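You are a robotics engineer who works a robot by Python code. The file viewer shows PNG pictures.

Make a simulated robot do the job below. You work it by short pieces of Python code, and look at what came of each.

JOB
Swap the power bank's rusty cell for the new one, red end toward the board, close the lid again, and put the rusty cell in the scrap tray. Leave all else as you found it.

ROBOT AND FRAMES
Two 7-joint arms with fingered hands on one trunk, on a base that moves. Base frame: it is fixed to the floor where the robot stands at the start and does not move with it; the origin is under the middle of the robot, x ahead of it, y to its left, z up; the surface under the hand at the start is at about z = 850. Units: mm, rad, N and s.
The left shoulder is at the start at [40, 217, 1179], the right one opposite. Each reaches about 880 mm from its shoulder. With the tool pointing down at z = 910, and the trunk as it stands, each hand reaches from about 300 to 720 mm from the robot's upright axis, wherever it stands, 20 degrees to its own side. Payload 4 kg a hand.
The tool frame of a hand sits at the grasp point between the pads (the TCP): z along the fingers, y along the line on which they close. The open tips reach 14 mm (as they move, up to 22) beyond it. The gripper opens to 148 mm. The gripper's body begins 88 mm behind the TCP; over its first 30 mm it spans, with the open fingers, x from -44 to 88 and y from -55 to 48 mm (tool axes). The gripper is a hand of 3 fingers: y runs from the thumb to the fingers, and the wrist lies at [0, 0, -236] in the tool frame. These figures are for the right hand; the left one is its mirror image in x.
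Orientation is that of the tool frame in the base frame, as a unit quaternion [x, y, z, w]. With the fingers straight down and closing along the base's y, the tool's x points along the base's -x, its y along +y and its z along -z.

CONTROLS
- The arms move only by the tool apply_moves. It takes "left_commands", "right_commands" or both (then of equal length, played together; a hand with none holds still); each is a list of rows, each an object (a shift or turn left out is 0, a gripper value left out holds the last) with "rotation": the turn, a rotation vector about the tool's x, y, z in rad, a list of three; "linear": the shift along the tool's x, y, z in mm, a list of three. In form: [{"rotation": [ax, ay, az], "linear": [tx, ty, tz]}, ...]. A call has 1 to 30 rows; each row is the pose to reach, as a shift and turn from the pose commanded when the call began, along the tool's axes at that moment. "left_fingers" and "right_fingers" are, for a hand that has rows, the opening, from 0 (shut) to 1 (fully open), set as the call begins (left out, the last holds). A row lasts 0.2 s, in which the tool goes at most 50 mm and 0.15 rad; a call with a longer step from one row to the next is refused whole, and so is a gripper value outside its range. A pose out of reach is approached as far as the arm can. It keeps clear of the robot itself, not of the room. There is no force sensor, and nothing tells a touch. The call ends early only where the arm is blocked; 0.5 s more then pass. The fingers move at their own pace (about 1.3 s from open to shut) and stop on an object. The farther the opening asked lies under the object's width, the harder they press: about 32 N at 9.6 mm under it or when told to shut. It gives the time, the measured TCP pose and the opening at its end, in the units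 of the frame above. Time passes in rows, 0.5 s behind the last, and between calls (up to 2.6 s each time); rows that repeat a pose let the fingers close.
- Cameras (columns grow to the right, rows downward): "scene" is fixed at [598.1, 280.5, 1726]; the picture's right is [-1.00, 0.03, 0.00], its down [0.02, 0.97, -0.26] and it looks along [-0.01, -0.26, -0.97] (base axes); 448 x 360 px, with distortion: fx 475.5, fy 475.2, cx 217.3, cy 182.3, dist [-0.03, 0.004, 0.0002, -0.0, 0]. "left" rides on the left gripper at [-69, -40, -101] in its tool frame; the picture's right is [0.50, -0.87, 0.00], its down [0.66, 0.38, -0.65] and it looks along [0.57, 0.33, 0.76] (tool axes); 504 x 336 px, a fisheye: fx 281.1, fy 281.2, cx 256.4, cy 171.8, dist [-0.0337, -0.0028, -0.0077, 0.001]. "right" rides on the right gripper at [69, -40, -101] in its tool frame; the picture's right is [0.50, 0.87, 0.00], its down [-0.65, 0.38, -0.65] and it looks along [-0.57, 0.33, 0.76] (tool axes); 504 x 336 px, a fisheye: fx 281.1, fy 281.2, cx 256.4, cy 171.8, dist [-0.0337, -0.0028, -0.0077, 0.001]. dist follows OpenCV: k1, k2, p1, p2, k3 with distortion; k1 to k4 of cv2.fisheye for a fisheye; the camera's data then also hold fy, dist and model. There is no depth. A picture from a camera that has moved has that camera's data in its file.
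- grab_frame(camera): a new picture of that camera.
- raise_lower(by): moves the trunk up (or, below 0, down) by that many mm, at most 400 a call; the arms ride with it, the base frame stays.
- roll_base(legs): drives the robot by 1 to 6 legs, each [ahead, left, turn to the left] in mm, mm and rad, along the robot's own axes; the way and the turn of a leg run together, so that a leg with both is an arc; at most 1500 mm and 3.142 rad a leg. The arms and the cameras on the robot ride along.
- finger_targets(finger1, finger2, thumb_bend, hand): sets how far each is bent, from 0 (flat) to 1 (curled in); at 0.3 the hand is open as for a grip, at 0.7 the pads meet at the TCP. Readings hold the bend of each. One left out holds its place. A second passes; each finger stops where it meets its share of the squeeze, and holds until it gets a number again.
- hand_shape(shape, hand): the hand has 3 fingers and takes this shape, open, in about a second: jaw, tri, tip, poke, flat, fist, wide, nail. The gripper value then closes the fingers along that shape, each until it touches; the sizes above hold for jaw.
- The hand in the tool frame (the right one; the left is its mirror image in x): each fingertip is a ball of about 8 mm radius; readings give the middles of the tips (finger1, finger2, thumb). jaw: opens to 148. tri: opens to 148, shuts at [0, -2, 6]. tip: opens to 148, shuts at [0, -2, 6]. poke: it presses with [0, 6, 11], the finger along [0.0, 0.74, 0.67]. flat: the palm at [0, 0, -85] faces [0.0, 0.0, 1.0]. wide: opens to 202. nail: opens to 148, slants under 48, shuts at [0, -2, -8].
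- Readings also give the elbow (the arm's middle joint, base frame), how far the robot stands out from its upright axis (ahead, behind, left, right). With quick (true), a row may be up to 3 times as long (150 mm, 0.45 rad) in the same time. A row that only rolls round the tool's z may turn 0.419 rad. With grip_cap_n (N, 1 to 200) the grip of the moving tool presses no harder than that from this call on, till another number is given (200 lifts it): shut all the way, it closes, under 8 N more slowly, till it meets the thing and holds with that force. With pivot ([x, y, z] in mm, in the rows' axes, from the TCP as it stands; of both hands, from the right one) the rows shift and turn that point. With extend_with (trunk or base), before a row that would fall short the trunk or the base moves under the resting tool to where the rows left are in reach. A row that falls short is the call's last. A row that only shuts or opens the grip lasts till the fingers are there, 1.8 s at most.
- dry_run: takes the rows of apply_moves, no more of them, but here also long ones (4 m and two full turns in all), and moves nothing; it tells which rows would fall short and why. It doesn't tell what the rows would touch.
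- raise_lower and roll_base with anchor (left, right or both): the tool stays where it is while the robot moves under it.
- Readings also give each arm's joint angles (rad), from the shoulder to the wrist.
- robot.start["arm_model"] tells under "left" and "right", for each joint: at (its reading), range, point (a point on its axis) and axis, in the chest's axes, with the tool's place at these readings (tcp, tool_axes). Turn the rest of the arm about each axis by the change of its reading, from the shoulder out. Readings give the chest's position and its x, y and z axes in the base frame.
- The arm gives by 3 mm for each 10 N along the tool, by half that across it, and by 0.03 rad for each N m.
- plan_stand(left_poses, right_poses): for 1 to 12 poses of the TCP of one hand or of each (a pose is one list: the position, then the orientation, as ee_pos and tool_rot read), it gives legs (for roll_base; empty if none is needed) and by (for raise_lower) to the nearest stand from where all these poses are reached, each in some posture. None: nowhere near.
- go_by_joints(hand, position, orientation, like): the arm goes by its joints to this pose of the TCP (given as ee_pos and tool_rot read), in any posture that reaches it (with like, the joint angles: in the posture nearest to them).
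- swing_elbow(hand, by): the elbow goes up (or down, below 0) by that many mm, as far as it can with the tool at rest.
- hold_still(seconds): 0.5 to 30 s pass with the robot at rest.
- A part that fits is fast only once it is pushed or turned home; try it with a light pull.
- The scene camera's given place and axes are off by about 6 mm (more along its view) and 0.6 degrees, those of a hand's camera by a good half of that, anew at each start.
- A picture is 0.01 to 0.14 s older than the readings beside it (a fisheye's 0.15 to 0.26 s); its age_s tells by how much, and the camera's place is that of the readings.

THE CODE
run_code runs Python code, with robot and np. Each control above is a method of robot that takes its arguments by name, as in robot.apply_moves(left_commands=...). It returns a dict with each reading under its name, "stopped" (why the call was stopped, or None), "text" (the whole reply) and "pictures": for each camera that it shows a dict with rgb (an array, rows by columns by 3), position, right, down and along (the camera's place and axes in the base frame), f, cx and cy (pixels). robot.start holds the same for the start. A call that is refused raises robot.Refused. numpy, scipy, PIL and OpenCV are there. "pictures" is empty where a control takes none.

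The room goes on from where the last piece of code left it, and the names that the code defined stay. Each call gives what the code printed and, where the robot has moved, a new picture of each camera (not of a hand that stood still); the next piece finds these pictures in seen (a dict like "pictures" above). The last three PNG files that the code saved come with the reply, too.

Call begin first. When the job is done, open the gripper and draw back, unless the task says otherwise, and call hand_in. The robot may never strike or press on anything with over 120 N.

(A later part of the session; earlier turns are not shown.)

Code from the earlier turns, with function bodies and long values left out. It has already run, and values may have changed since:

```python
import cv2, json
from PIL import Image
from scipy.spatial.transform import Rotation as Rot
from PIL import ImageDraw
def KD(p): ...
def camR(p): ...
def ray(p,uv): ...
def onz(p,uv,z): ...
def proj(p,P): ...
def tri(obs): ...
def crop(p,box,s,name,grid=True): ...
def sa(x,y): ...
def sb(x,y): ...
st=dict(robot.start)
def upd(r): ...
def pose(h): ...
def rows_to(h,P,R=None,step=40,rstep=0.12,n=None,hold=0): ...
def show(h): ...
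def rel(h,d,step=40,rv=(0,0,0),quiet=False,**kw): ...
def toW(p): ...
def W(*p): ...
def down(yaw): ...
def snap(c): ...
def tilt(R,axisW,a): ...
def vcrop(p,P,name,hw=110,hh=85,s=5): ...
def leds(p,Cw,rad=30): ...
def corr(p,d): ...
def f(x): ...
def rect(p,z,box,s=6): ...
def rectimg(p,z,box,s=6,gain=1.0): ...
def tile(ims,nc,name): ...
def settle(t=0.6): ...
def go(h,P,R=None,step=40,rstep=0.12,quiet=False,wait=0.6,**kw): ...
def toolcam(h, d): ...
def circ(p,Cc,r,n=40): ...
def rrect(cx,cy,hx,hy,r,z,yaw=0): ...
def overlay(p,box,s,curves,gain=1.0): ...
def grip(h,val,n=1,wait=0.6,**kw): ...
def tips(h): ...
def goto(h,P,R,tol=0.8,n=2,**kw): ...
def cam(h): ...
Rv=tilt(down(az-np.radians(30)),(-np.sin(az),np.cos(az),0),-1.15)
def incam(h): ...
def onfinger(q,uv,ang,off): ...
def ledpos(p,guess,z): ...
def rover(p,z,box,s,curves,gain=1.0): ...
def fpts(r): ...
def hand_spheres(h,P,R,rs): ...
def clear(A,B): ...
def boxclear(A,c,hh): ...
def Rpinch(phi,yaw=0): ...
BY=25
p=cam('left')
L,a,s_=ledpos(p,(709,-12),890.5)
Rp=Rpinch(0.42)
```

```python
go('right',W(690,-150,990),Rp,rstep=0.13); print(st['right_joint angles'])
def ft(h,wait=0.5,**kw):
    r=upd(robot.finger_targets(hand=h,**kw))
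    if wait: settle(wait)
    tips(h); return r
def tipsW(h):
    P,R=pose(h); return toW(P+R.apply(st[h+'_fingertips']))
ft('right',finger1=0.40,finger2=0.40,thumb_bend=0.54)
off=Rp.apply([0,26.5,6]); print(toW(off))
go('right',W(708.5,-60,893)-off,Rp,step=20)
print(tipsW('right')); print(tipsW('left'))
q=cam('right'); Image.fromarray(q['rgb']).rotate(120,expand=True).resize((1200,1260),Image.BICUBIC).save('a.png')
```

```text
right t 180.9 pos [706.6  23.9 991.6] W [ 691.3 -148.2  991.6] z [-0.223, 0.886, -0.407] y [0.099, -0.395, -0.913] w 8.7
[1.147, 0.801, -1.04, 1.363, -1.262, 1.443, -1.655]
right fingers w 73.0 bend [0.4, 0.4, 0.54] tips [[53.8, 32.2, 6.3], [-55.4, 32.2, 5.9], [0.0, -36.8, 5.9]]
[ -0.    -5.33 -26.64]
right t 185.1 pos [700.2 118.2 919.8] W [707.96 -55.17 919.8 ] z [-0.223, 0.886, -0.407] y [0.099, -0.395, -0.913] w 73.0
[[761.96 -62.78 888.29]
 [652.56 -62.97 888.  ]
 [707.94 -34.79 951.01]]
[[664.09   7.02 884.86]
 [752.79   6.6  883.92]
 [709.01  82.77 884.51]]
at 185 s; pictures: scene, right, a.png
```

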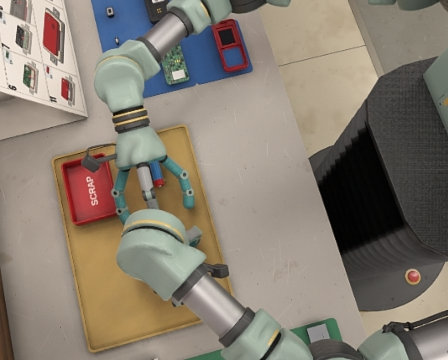

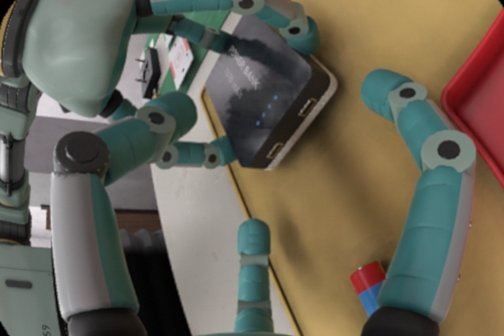

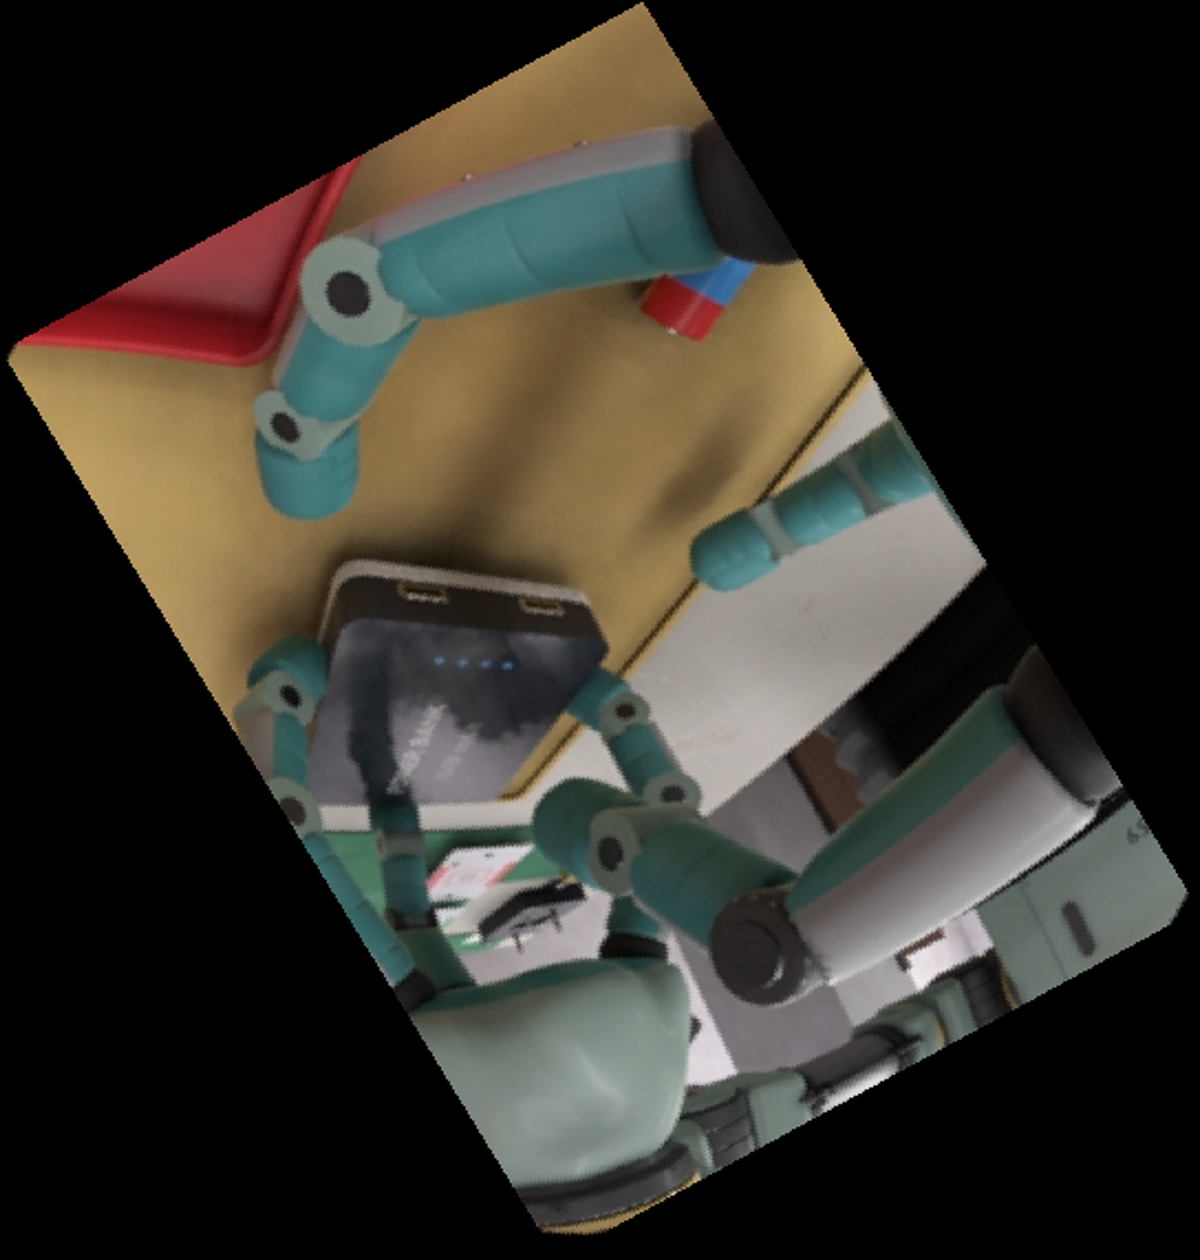

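```python
def vview(p,T,half=(70,45),s=8,curves=(),gain=1.0,up=(0,0,1)):
    # upright pinhole view aimed at T, s px per mm at T
    o=np.array(p['position']); d=np.array(T)-o; D=np.linalg.norm(d); d/=D
    r=np.cross(d,up); r/=np.linalg.norm(r); dn=np.cross(d,r)
    X,Y=np.meshgrid(np.arange(-half[0],half[0],1/s),np.arange(-half[1],half[1],1/s))
    uv=proj(p,np.array(T)+X.reshape(-1,1)*r+Y.reshape(-1,1)*dn).astype(np.float32)
    a=cv2.remap(p['rgb'],uv[:,0].reshape(X.shape),uv[:,1].reshape(X.shape),cv2.INTER_CUBIC)
    if gain!=1: a=(255*(a/255.)**(1/gain)).astype(np.uint8)
    im=Image.fromarray(a); dr=ImageDraw.Draw(im)
    for c,col in curves:
        c=np.array(c)-o; k=D/(c@d); dr.line([((x+half[0])*s,(y+half[1])*s) for x,y in zip(c@r*k,c@dn*k)],fill=col)
    return im
def ball(p,Cc,r,n=40):
    d=np.array(Cc)-p['position']; d/=np.linalg.norm(d); a=np.cross(d,[0.3,0.2,1]); a/=np.linalg.norm(a); b=np.cross(d,a)
    t=np.linspace(0,2*np.pi,n); return Cc+r*(np.outer(np.cos(t),a)+np.outer(np.sin(t),b))
p=cam('left'); lp=leds(p,W(709,-10,889),rad=26); lq=leds(q,W(709,-10,889),rad=18)
for a,b in zip(lp,lq):
    X,e=tri([(p,a),(q,b)]); print(toW(X),e)
zt=889
vview(q,W(709,-10,880),(70,50),9,[(rrect(708.3,27,39.3,51.3,6.5,z),c) for z,c in[(zt,(255,0,0)),(zt-16.5,(0,255,0)),(zt-23,(0,255,255))]]+[(ball(q,W(t),8),(255,255,0)) for t in np.r_[tipsW('left'),tipsW('right')]],1.4).save('a.png')
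```

```text
[699.71 -11.6  889.11] [[0.5, 0.2], [-0.1, 0.4]]
[706.49 -11.6  888.97] [[0.5, 0.2], [-0.1, 0.4]]
[713.31 -11.52 889.1 ] [[0.4, 0.2], [-0.1, 0.4]]
[720.12 -11.46 889.07] [[0.5, 0.3], [-0.1, 0.5]]
at 185 s; pictures: a.png
```

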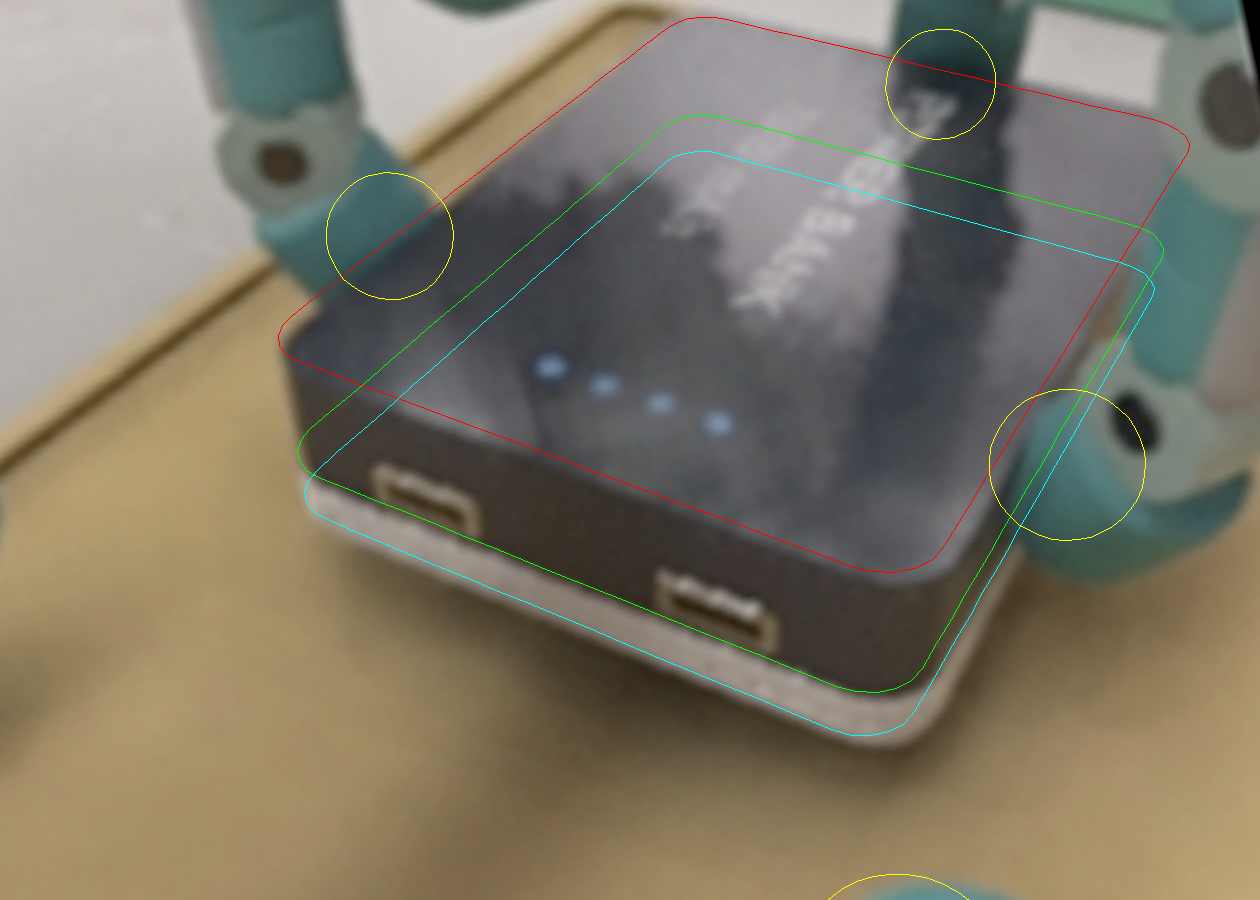

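```python
print(robot.dry_run(right_commands=rows_to('right',W(709.4,-14.5,869)-off,Rp,step=8))['text'])
go('right',W(709.4,-38,874)-off,Rp,step=8)
print(tipsW('right'))
ft('right',finger1=0.415,finger2=0.415)
goto('right',W(709.4,-15,869.5)-off,Rp,step=5,n=1)
print(tipsW('right')); print(tipsW('left'))
q=cam('right'); p=cam('left')
cv_=[(rrect(709.4,26,39.3,51.3,6.5,z),c) for z,c in[(zt-16.5,(0,255,0))]]
vview(q,W(715,-15,875),(70,45),9,[(ball(q,W(t),8),(255,255,0)) for t in tipsW('right')],1.4).save('a.png')
vview(p,W(668,-5,875),(50,40),9,[(ball(p,W(t),8),(255,255,0)) for t in tipsW('right')],1.2).save('b.png')
```

```text
every row is in reach
right fingertips at the last pose, as now bent (base frame): [[746.0, 169.0, 863.0], [640.0, 142.0, 863.0], [686.0, 183.0, 926.0]]
right t 187.0 pos [696.  140.8 900.1] W [709.37 -32.22 900.1 ] z [-0.223, 0.886, -0.407] y [0.099, -0.395, -0.913] w 73.0
[[763.37 -39.83 868.59]
 [653.97 -40.03 868.3 ]
 [709.34 -11.85 931.31]]
right fingers w 72.1 bend [0.41, 0.41, 0.54] tips [[53.4, 31.7, 6.5], [-54.3, 31.4, 5.8], [0.0, -36.8, 5.9]]
right t 191.9 pos [691.2 161.7 895.2] W [709.78 -10.78 895.2 ] z [-0.215, 0.884, -0.415] y [0.103, -0.402, -0.91] w 72.1
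[[763.28 -18.29 863.9 ]
 [655.58 -18.29 863.99]
 [709.74   9.87 926.23]]
[[664.11   7.11 884.86]
 [752.82   6.7  883.92]
 [709.03  82.86 884.51]]
at 192 s; pictures: scene, right, a.png, b.png
```

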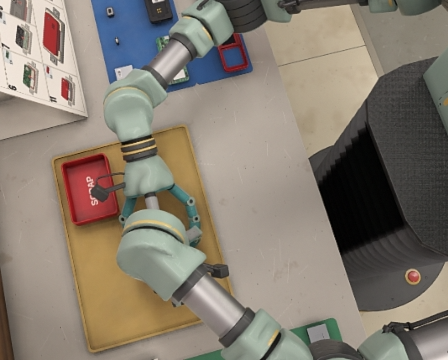

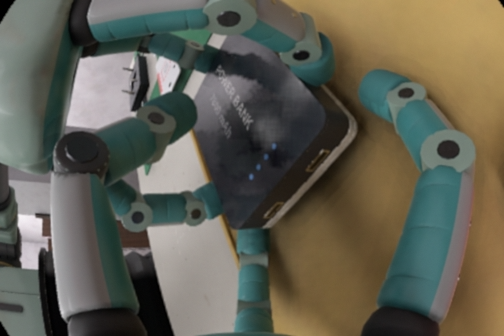

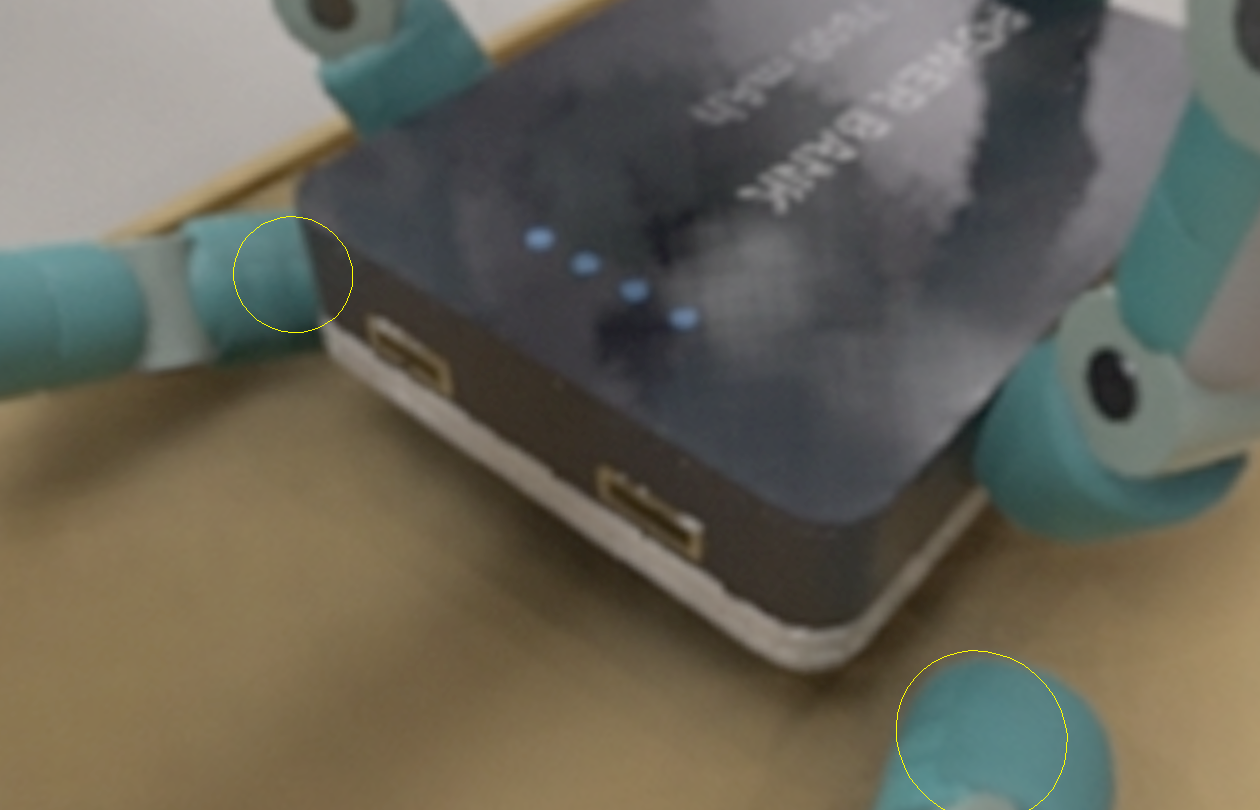

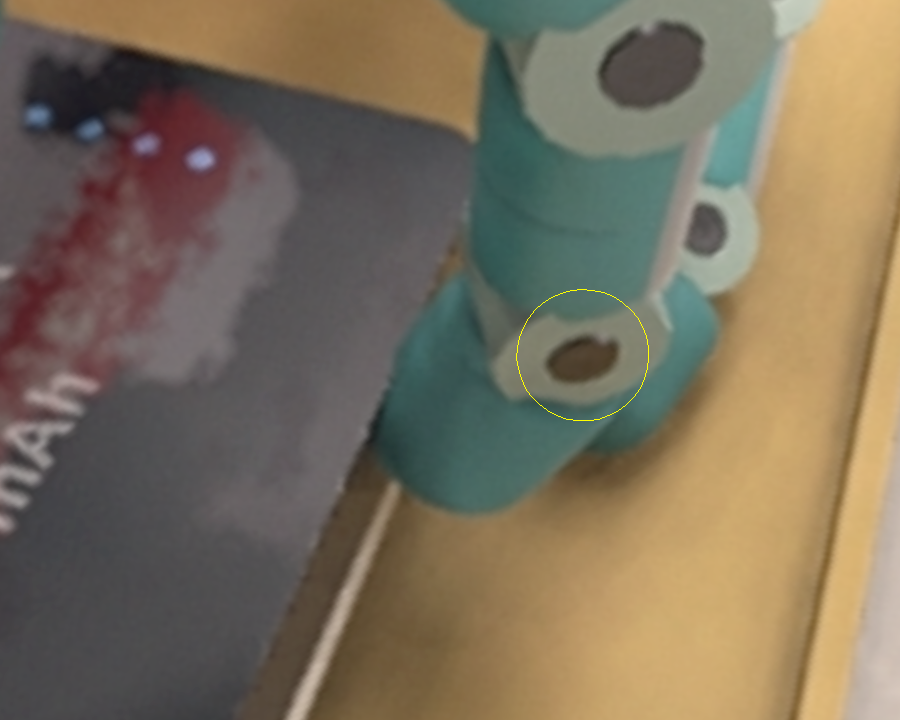

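```python
rel('right',W(0,2,0))
ft('right',finger1=0.45,finger2=0.45)
ft('right',finger1=0.53,finger2=0.53)
print(tipsW('right')); print(tipsW('left'))
q=cam('right'); p=cam('left')
vview(q,W(715,-15,875),(70,45),9,[(ball(q,W(t),8),(255,255,0)) for t in tipsW('right')],1.4).save('a.png')
vview(p,W(668,-5,875),(50,40),9,[(ball(p,W(t),8),(255,255,0)) for t in tipsW('right')],1.2).save('b.png')
```

```text
right t 193.0 pos [690.3 163.7 894.6] W [709.39  -8.63 894.6 ] z [-0.215, 0.884, -0.415] y [0.103, -0.402, -0.91] w 72.1
right fingers w 64.9 bend [0.45, 0.45, 0.54] tips [[46.5, 27.9, 5.5], [-48.5, 26.9, 7.1], [-0.6, -37.4, 6.5]]
right fingers w 58.9 bend [0.48, 0.46, 0.54] tips [[43.8, 21.4, 7.6], [-47.6, 23.4, 5.3], [-0.6, -37.4, 6.5]]
[[753.29 -11.74 871.6 ]
 [661.87 -14.03 870.69]
 [709.02  11.96 925.53]]
[[662.53   7.16 884.24]
 [750.93   7.06 884.26]
 [707.3   83.31 884.6 ]]
at 197 s; pictures: scene, right, a.png, b.png
```

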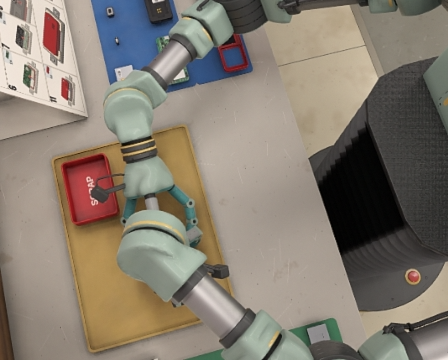

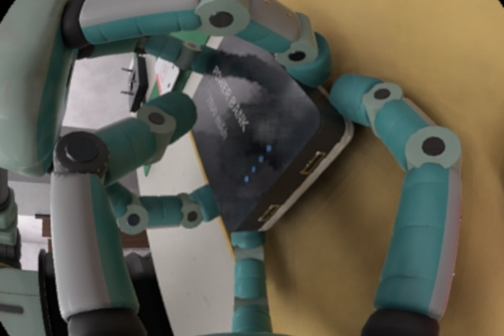

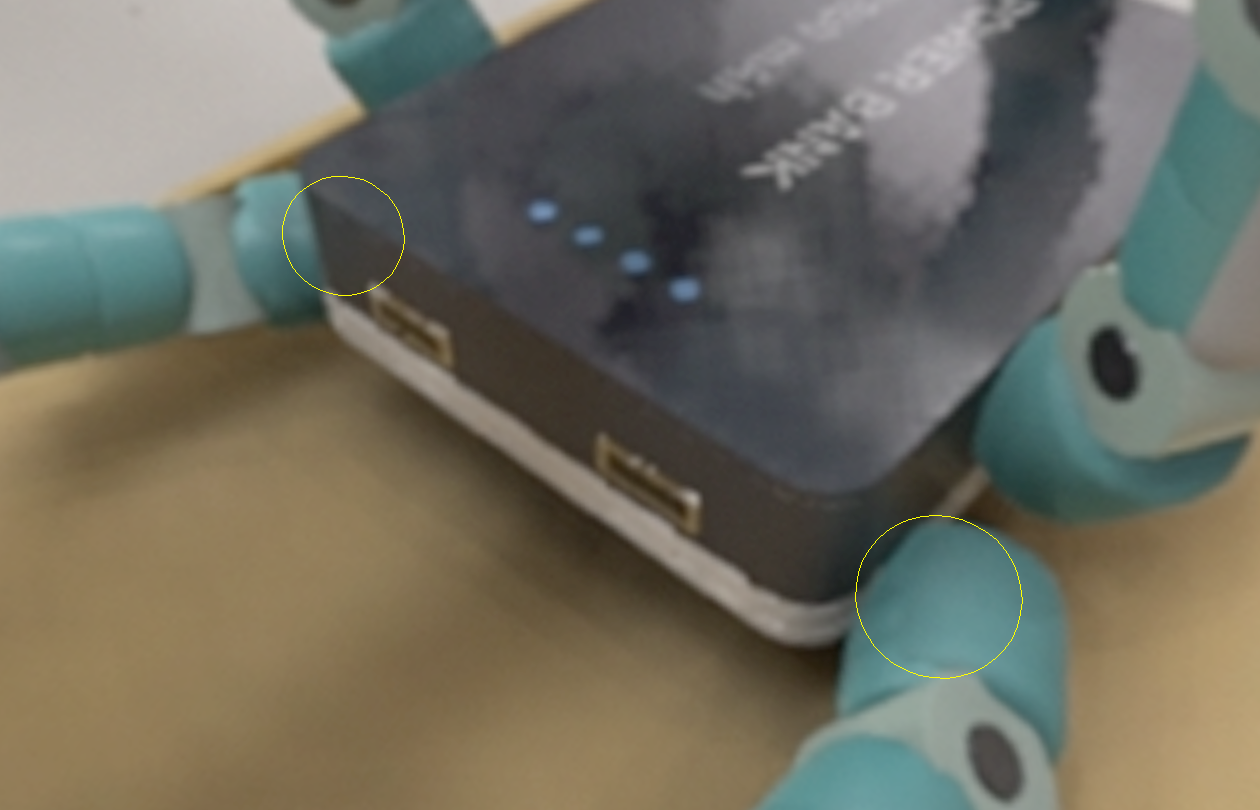

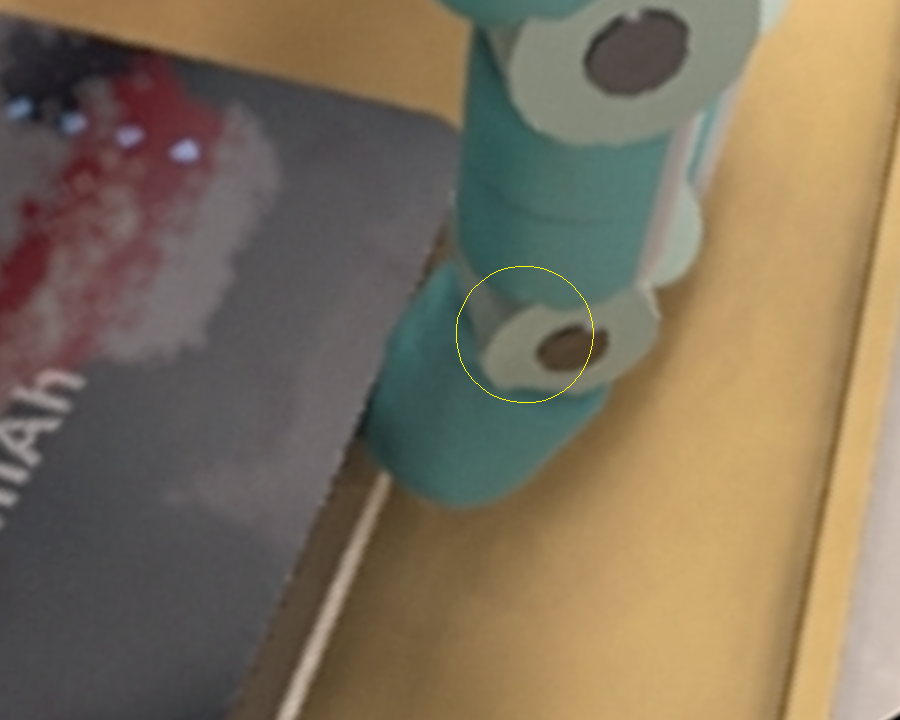

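```python
ft('right',finger1=0.43,finger2=0.43)
rel('right',W(-0.3,0,-3))
ft('right',finger1=0.53,finger2=0.53)
print(tipsW('right')); print(tipsW('left'))
def both(dl,dr,n,wait=0.6,**kw):
    Pl,Rl=pose('left'); Pr,Rr=pose('right')
    r=upd(robot.apply_moves(left_commands=rows_to('left',Pl+dl,None,n=n),right_commands=rows_to('right',Pr+dr,None,n=n),**kw))
    settle(wait); show('left'); show('right')
both(np.array([0,0,-5.]),np.array([0,0,-5.]),3)
print(tipsW('right')); print(tipsW('left'))
q=cam('right'); p=cam('left'); q_before=q
vview(q,W(715,-15,870),(70,45),9,[(ball(q,W(t),8),(255,255,0)) for t in tipsW('right')],1.4).save('a.png')
```

```text
right fingers w 68.5 bend [0.43, 0.43, 0.54] tips [[51.2, 29.0, 5.8], [-50.1, 29.7, 6.1], [-0.6, -37.4, 6.5]]
right t 199.6 pos [689.1 164.7 892.7] W [708.47  -7.36 892.7 ] z [-0.216, 0.886, -0.411] y [0.099, -0.399, -0.912] w 68.6
right fingers w 58.3 bend [0.49, 0.49, 0.54] tips [[41.1, 23.2, 7.7], [-41.2, 23.8, 6.9], [-0.6, -37.4, 6.5]]
[[751.66 -13.39 866.89]
 [669.36 -13.96 866.86]
 [710.2   10.6  922.74]]
[[665.05   4.4  885.85]
 [753.44   5.25 885.78]
 [709.71  80.63 885.59]]
left t 203.9 pos [681.5 204.3 886.2] W [710.7  32.9 886.2] z [0.002, -0.004, -1.0] y [0.252, -0.968, 0.004] w 85.1
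right t 203.9 pos [690.  163.  887.5] W [708.93  -9.23 887.5 ] z [-0.219, 0.884, -0.412] y [0.097, -0.4, -0.911] w 58.4
[[749.99 -11.9  863.13]
 [667.69 -11.73 864.05]
 [708.44  12.11 918.9 ]]
[[665.87   5.64 880.25]
 [754.27   6.49 880.18]
 [710.54  81.87 879.99]]
at 204 s; pictures: scene, right, left, a.png
```

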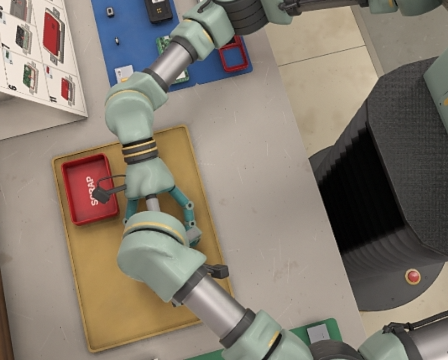

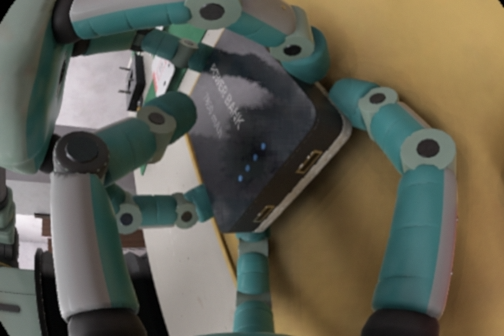

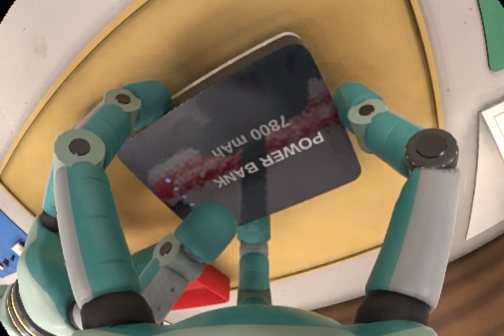

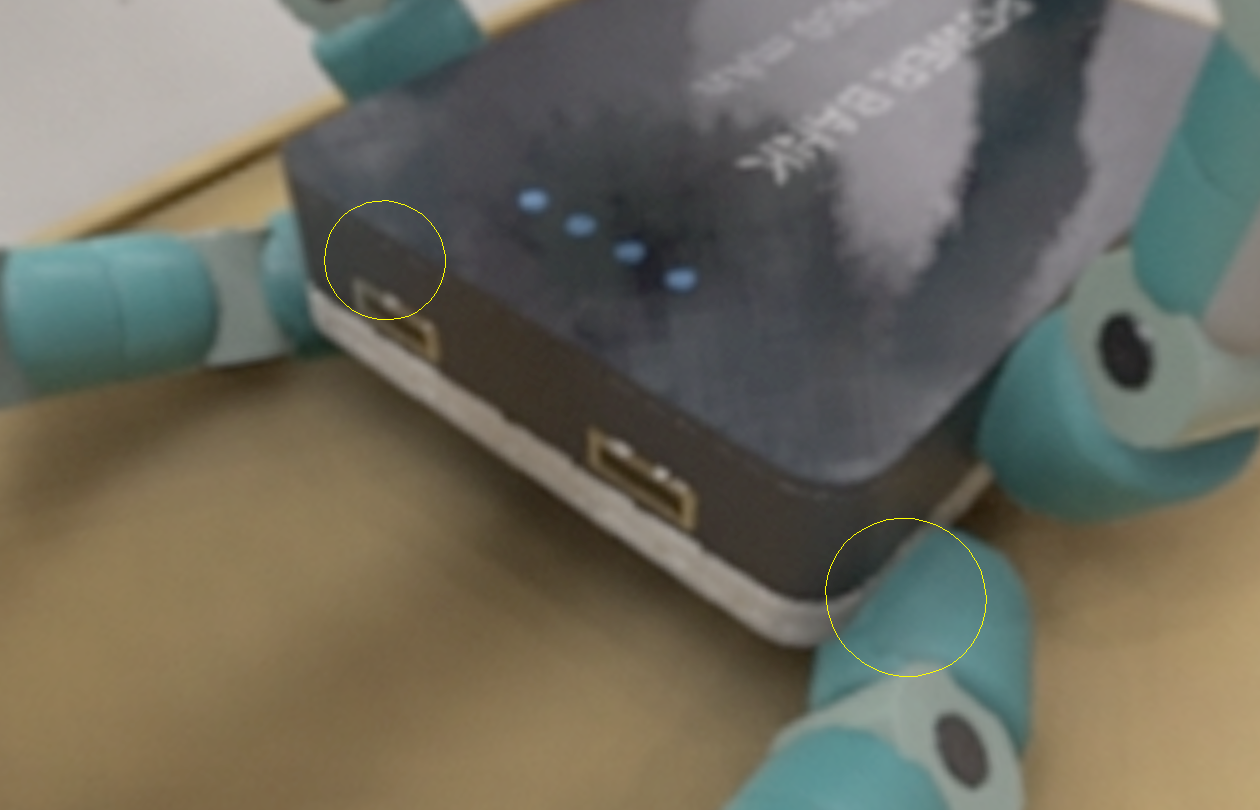

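```python
ft('right',finger1=0.435,finger2=0.435)
print(tipsW('right'))
rel('right',W(0,0,2.5))
ft('right',finger1=0.53,finger2=0.53)
print(tipsW('right')); print(tipsW('left'))
def banktri():
    q=cam('right'); p=cam('left')
    return p,q
q=cam('right'); p=cam('left'); q_before=q
vview(q,W(715,-15,870),(70,45),9,[(ball(q,W(t),8),(255,255,0)) for t in tipsW('right')],1.4).save('a.png')
```

```text
right fingers w 76.0 bend [0.38, 0.39, 0.54] tips [[60.2, 30.8, 6.1], [-58.3, 30.2, 7.1], [-0.2, -36.9, 6.0]]
[[769.77 -14.51 864.08]
 [651.28 -13.   863.44]
 [709.05  13.09 925.57]]
right t 206.6 pos [690.3 163.7 896.5] W [709.39  -8.63 896.5 ] z [-0.216, 0.888, -0.406] y [0.103, -0.393, -0.914] w 76.5
right fingers w 62.9 bend [0.46, 0.46, 0.54] tips [[46.2, 25.5, 7.1], [-46.1, 24.6, 6.8], [0.2, -38.2, 6.7]]
[[755.74 -13.08 863.15]
 [663.44 -12.59 864.1 ]
 [709.86  13.17 921.28]]
[[663.66   5.53 877.71]
 [752.06   6.38 877.57]
 [708.33  81.76 878.19]]
at 209 s; pictures: scene, right, left, a.png
```

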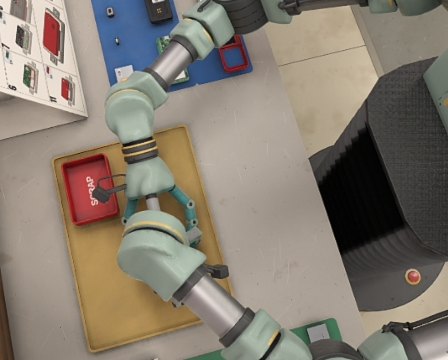

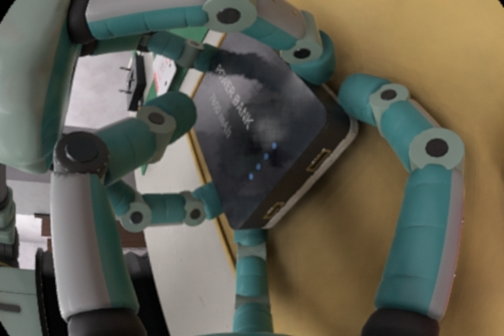

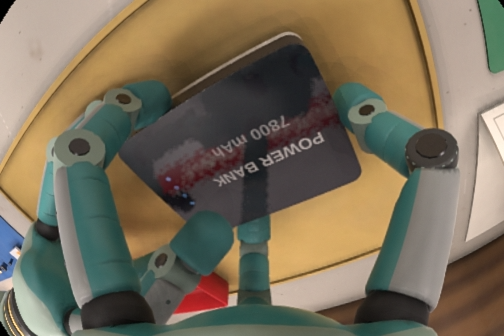

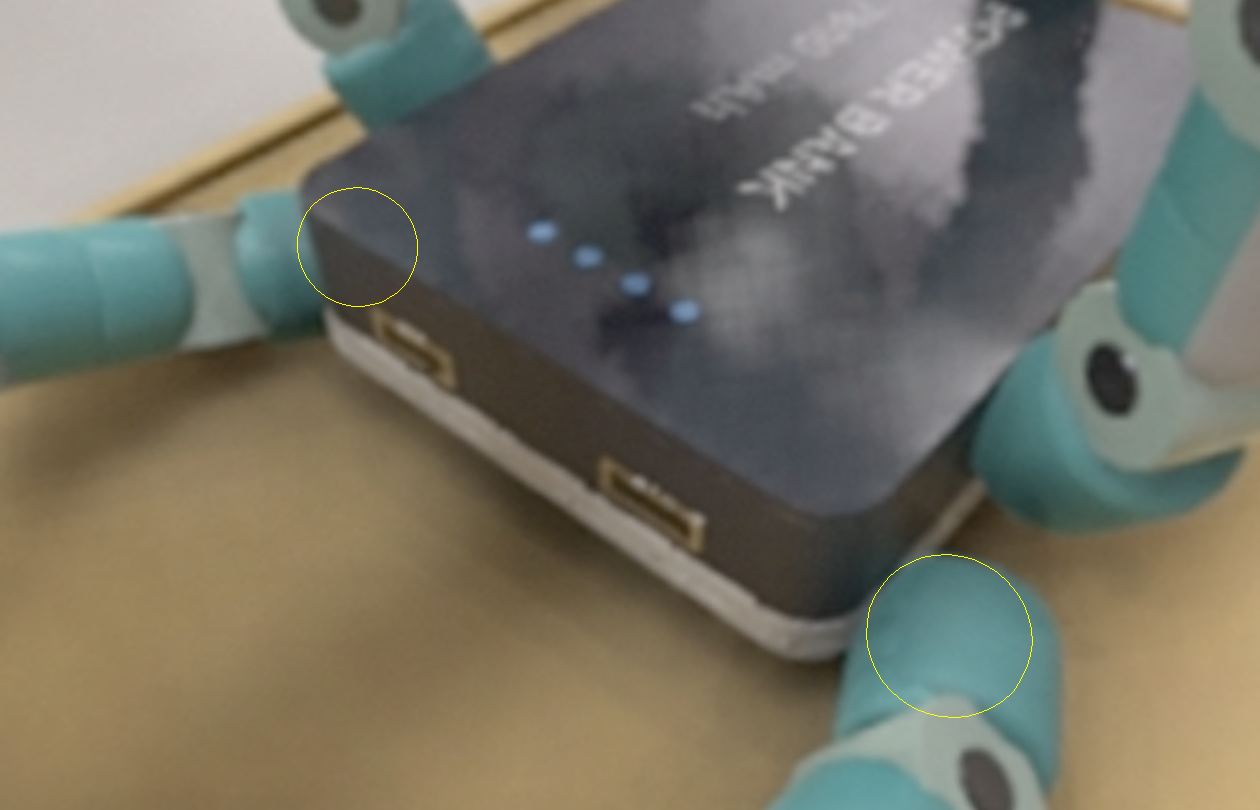

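```python
ims=[vview(q_before,W(715,-15,870),(55,35),7,[],1.4)]
for i in range(2):
    rel('left',[0,0,3],step=1); print(tipsW('right')[:2].ravel(),tipsW('left').ravel())
    q=cam('right'); ims.append(vview(q,W(715,-15,870),(55,35),7,[],1.4))
tile(ims,2,'a.png')
```

```text
left t 210.1 pos [680.6 203.4 889. ] W [709.61  32.24 889.  ] z [-0.001, 0.004, -1.0] y [0.252, -0.968, -0.004] w 85.1
[752.01 -11.99 863.31 665.71 -12.21 863.22] [664.78   5.03 882.87 753.17   5.89 882.72 709.44  81.27 883.19]
left t 212.1 pos [680.3 202.6 892.5] W [709.13  31.54 892.5 ] z [-0.002, -0.002, -1.0] y [0.25, -0.968, 0.002] w 84.9
[740.12 -12.88 868.16 677.13 -11.26 867.96] [664.22   4.38 886.65 752.62   5.06 886.25 709.04  80.53 886.41]
at 212 s; pictures: scene, right, left, a.png
```

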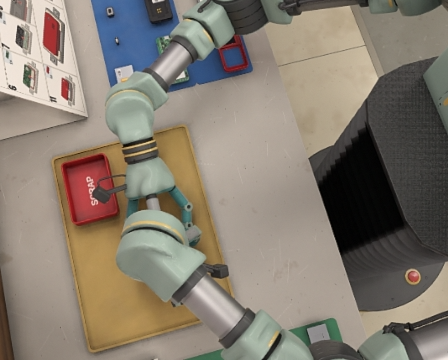

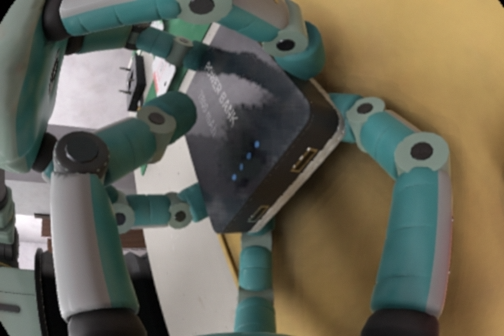

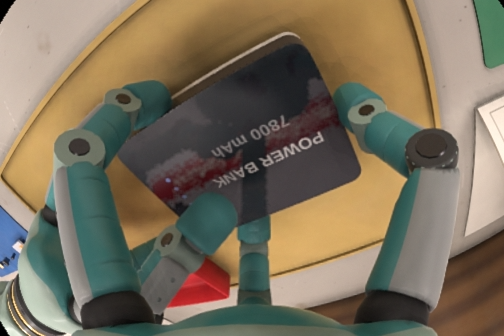

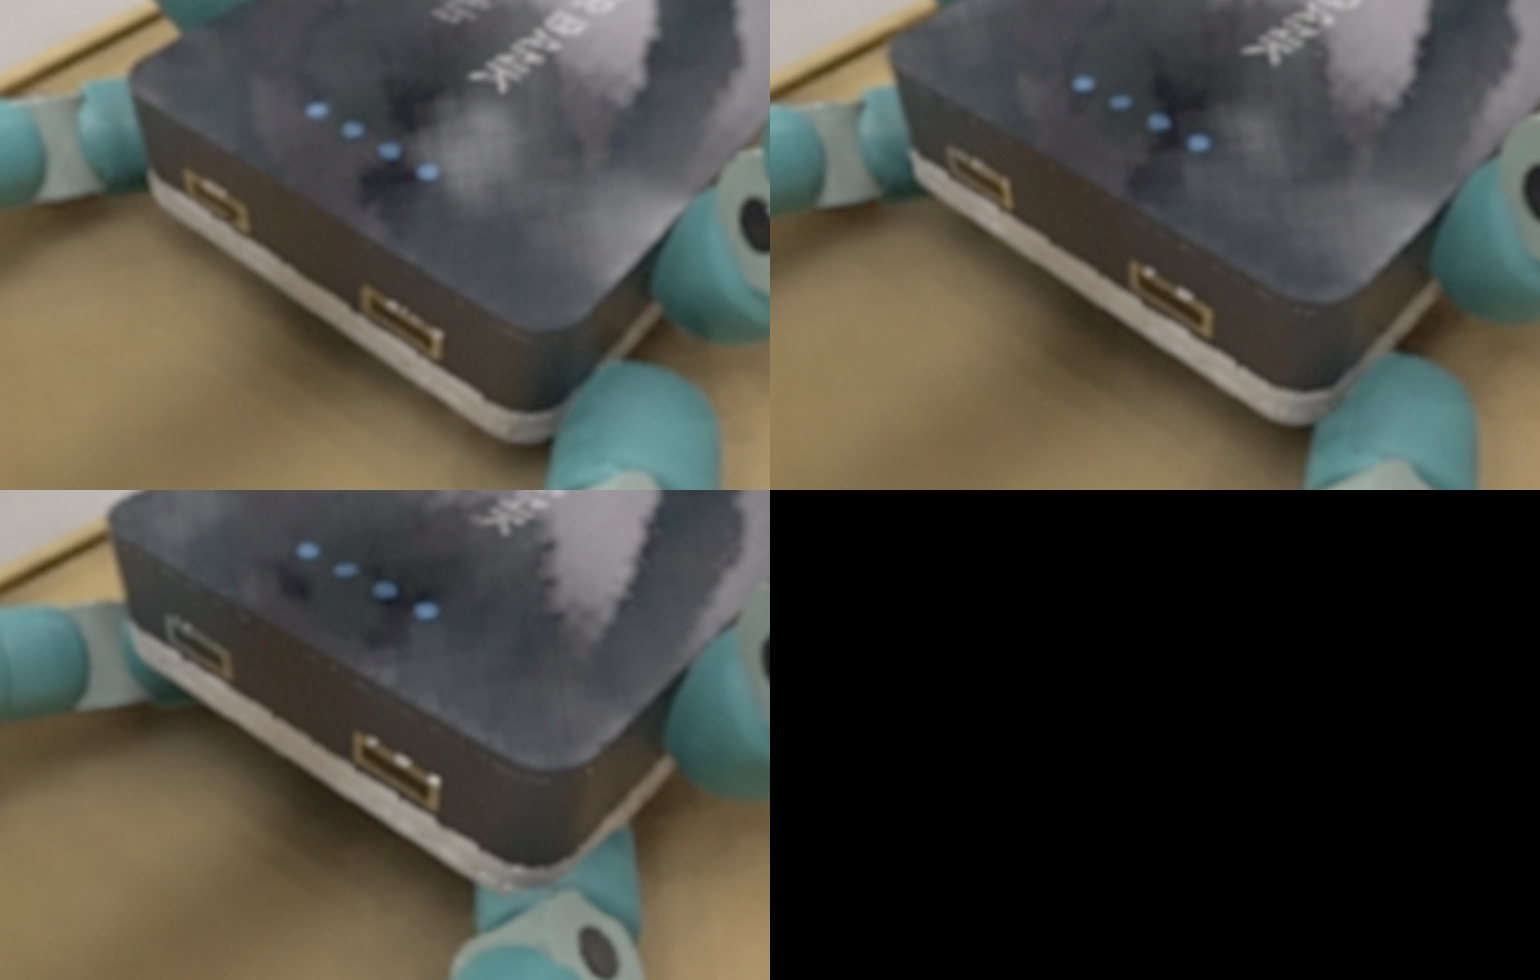

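```python
tips('right'); tips('left'); show('right'); show('left')
p=cam('left'); q=cam('right')
lq=leds(q,W(709,-11,891),rad=28); print(lq)
cv_=[(rrect(709.4,26,39.3,51.3,6.5,z),c) for z,c in[(891,(255,0,0)),(891-16.5,(0,255,0)),(891-23,(0,255,255))]]
vview(q,W(715,-15,875),(70,50),9,cv_+[(ball(q,W(t),8),(255,255,0)) for t in tipsW('right')],1.4).save('a.png')
vview(p,W(690,0,885),(80,60),8,cv_+[(ball(p,W(t),8),(255,255,0)) for t in tipsW('right')],1.4).save('b.png')
```

```text
right fingers w 51.5 bend [0.54, 0.55, 0.54] tips [[31.8, 20.2, 5.2], [-31.2, 19.8, 6.5], [0.2, -38.2, 6.7]]
left jaw w 84.9 bend [0.46, 0.47, 0.48] tips [[-45.1, 26.8, 6.0], [43.3, 26.8, 6.2], [0.3, -49.0, 6.0]]
right t 212.1 pos [689.4 162.9 888.7] W [708.33  -9.18 888.7 ] z [-0.217, 0.885, -0.411] y [0.098, -0.399, -0.912] w 51.5
left t 212.1 pos [680.3 202.6 892.5] W [709.13  31.54 892.5 ] z [-0.002, -0.002, -1.0] y [0.25, -0.968, 0.002] w 84.9
[[233.67 176.8 ]
 [240.83 166.52]
 [248.24 155.68]
 [256.59 143.75]]
at 212 s; pictures: a.png, b.png
```

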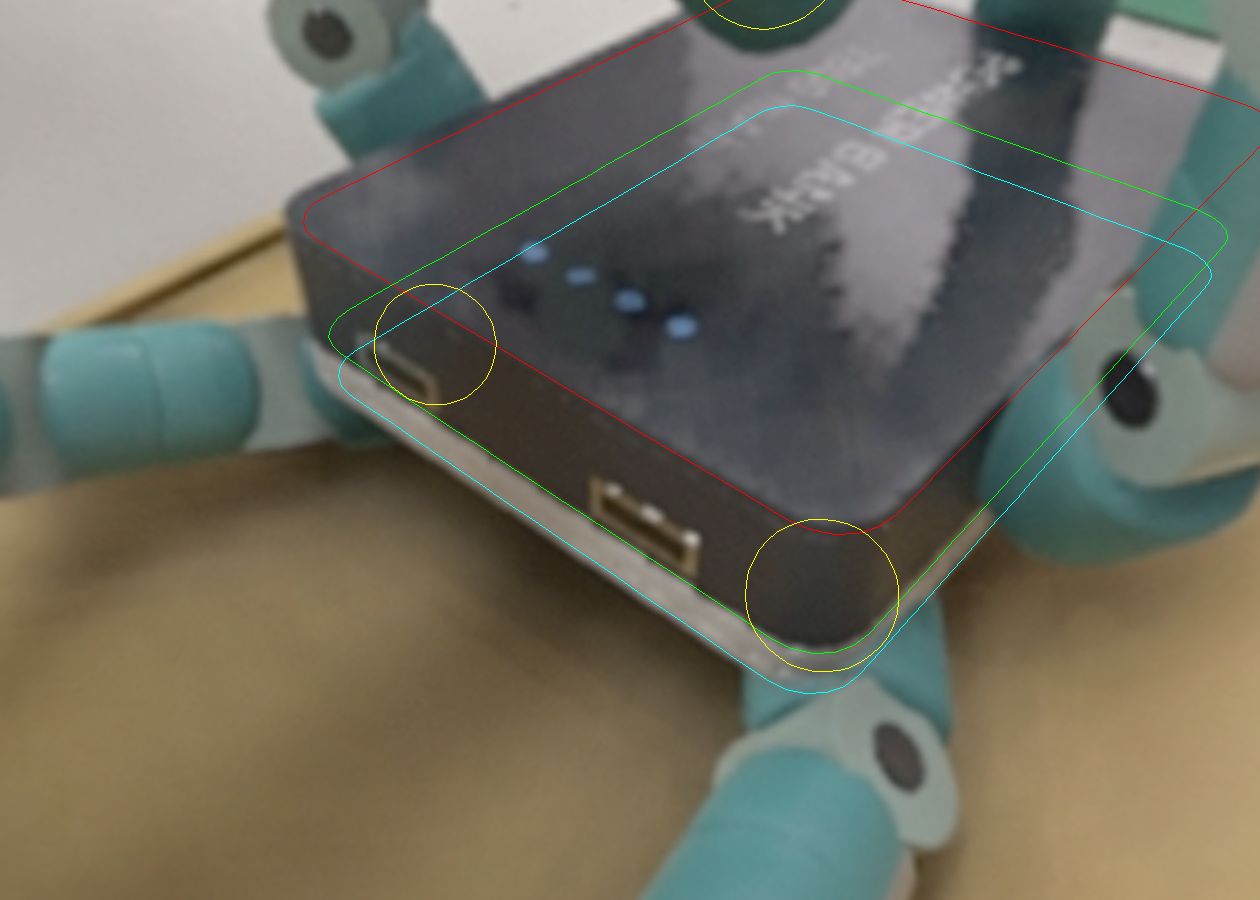

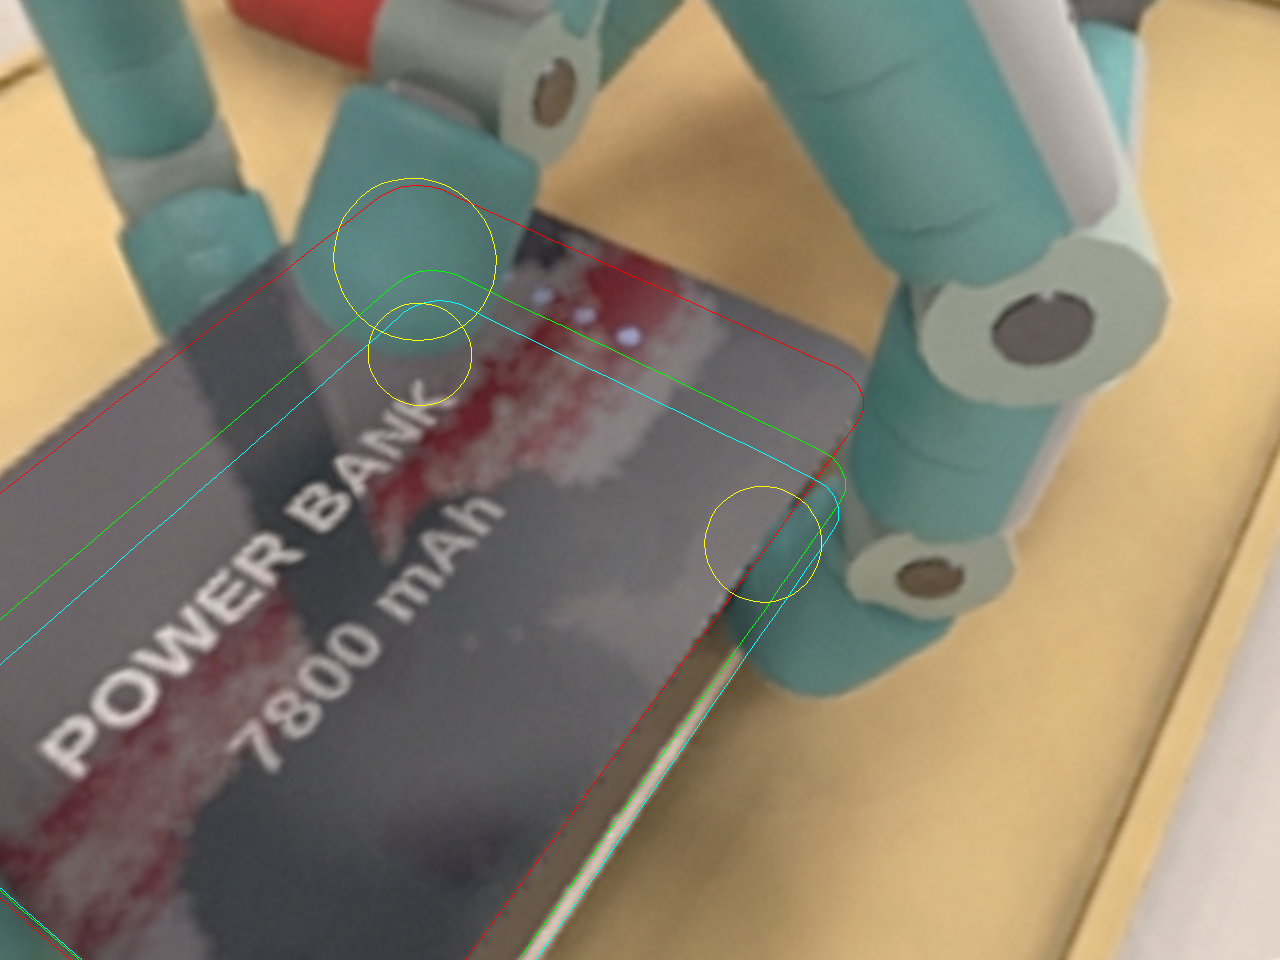

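```python
ft('right',finger1=0.49,finger2=0.49)
ft('right',finger1=0.46,finger2=0.46); show('right')
rel('right',W(0,-1,4))
ft('right',finger1=0.42,finger2=0.42); print(tipsW('right'))
rel('right',W(0,-30,12),step=8); print(tipsW('right'))
q=cam('right'); a=vview(q,W(709,15,875),(80,50),7,[],1.4)
rel('left',[0,0,-16.5],step=2); tips('left')
q=cam('right'); b=vview(q,W(709,15,865),(80,50),7,[],1.4)
tile([a,b],1,'a.png')
```

```text
right fingers w 58.5 bend [0.5, 0.5, 0.54] tips [[39.1, 25.6, 5.3], [-38.3, 23.4, 5.0], [0.2, -38.2, 6.7]]
right fingers w 68.2 bend [0.43, 0.4, 0.54] tips [[52.2, 26.2, 4.0], [-59.3, 26.3, 4.9], [0.2, -38.2, 6.7]]
right t 215.9 pos [689.3 163.9 889.3] W [708.47  -8.19 889.3 ] z [-0.215, 0.885, -0.413] y [0.102, -0.4, -0.911] w 68.2
right t 217.5 pos [690.3 160.8 893.8] W [708.69 -11.44 893.8 ] z [-0.215, 0.885, -0.413] y [0.102, -0.4, -0.911] w 64.5
right fingers w 69.7 bend [0.42, 0.42, 0.54] tips [[51.0, 30.0, 6.2], [-52.1, 28.9, 5.7], [0.2, -38.2, 6.7]]
[[759.64 -18.31 863.91]
 [656.54 -17.78 864.92]
 [708.87  10.54 925.73]]
right t 221.3 pos [697.2 133.3 905.8] W [708.71 -39.79 905.8 ] z [-0.216, 0.885, -0.413] y [0.1, -0.4, -0.911] w 69.7
[[759.73 -46.78 876.01]
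 [656.63 -46.25 877.02]
 [708.96 -17.93 937.83]]
left t 223.9 pos [680.5 203.  876.5] W [709.42  31.88 876.5 ] z [-0.002, 0.004, -1.0] y [0.25, -0.968, -0.004] w 84.7
left jaw w 84.7 bend [0.46, 0.47, 0.48] tips [[-45.1, 26.8, 6.0], [43.3, 26.8, 6.2], [0.3, -49.0, 6.0]]
at 224 s; pictures: scene, right, left, a.png
```

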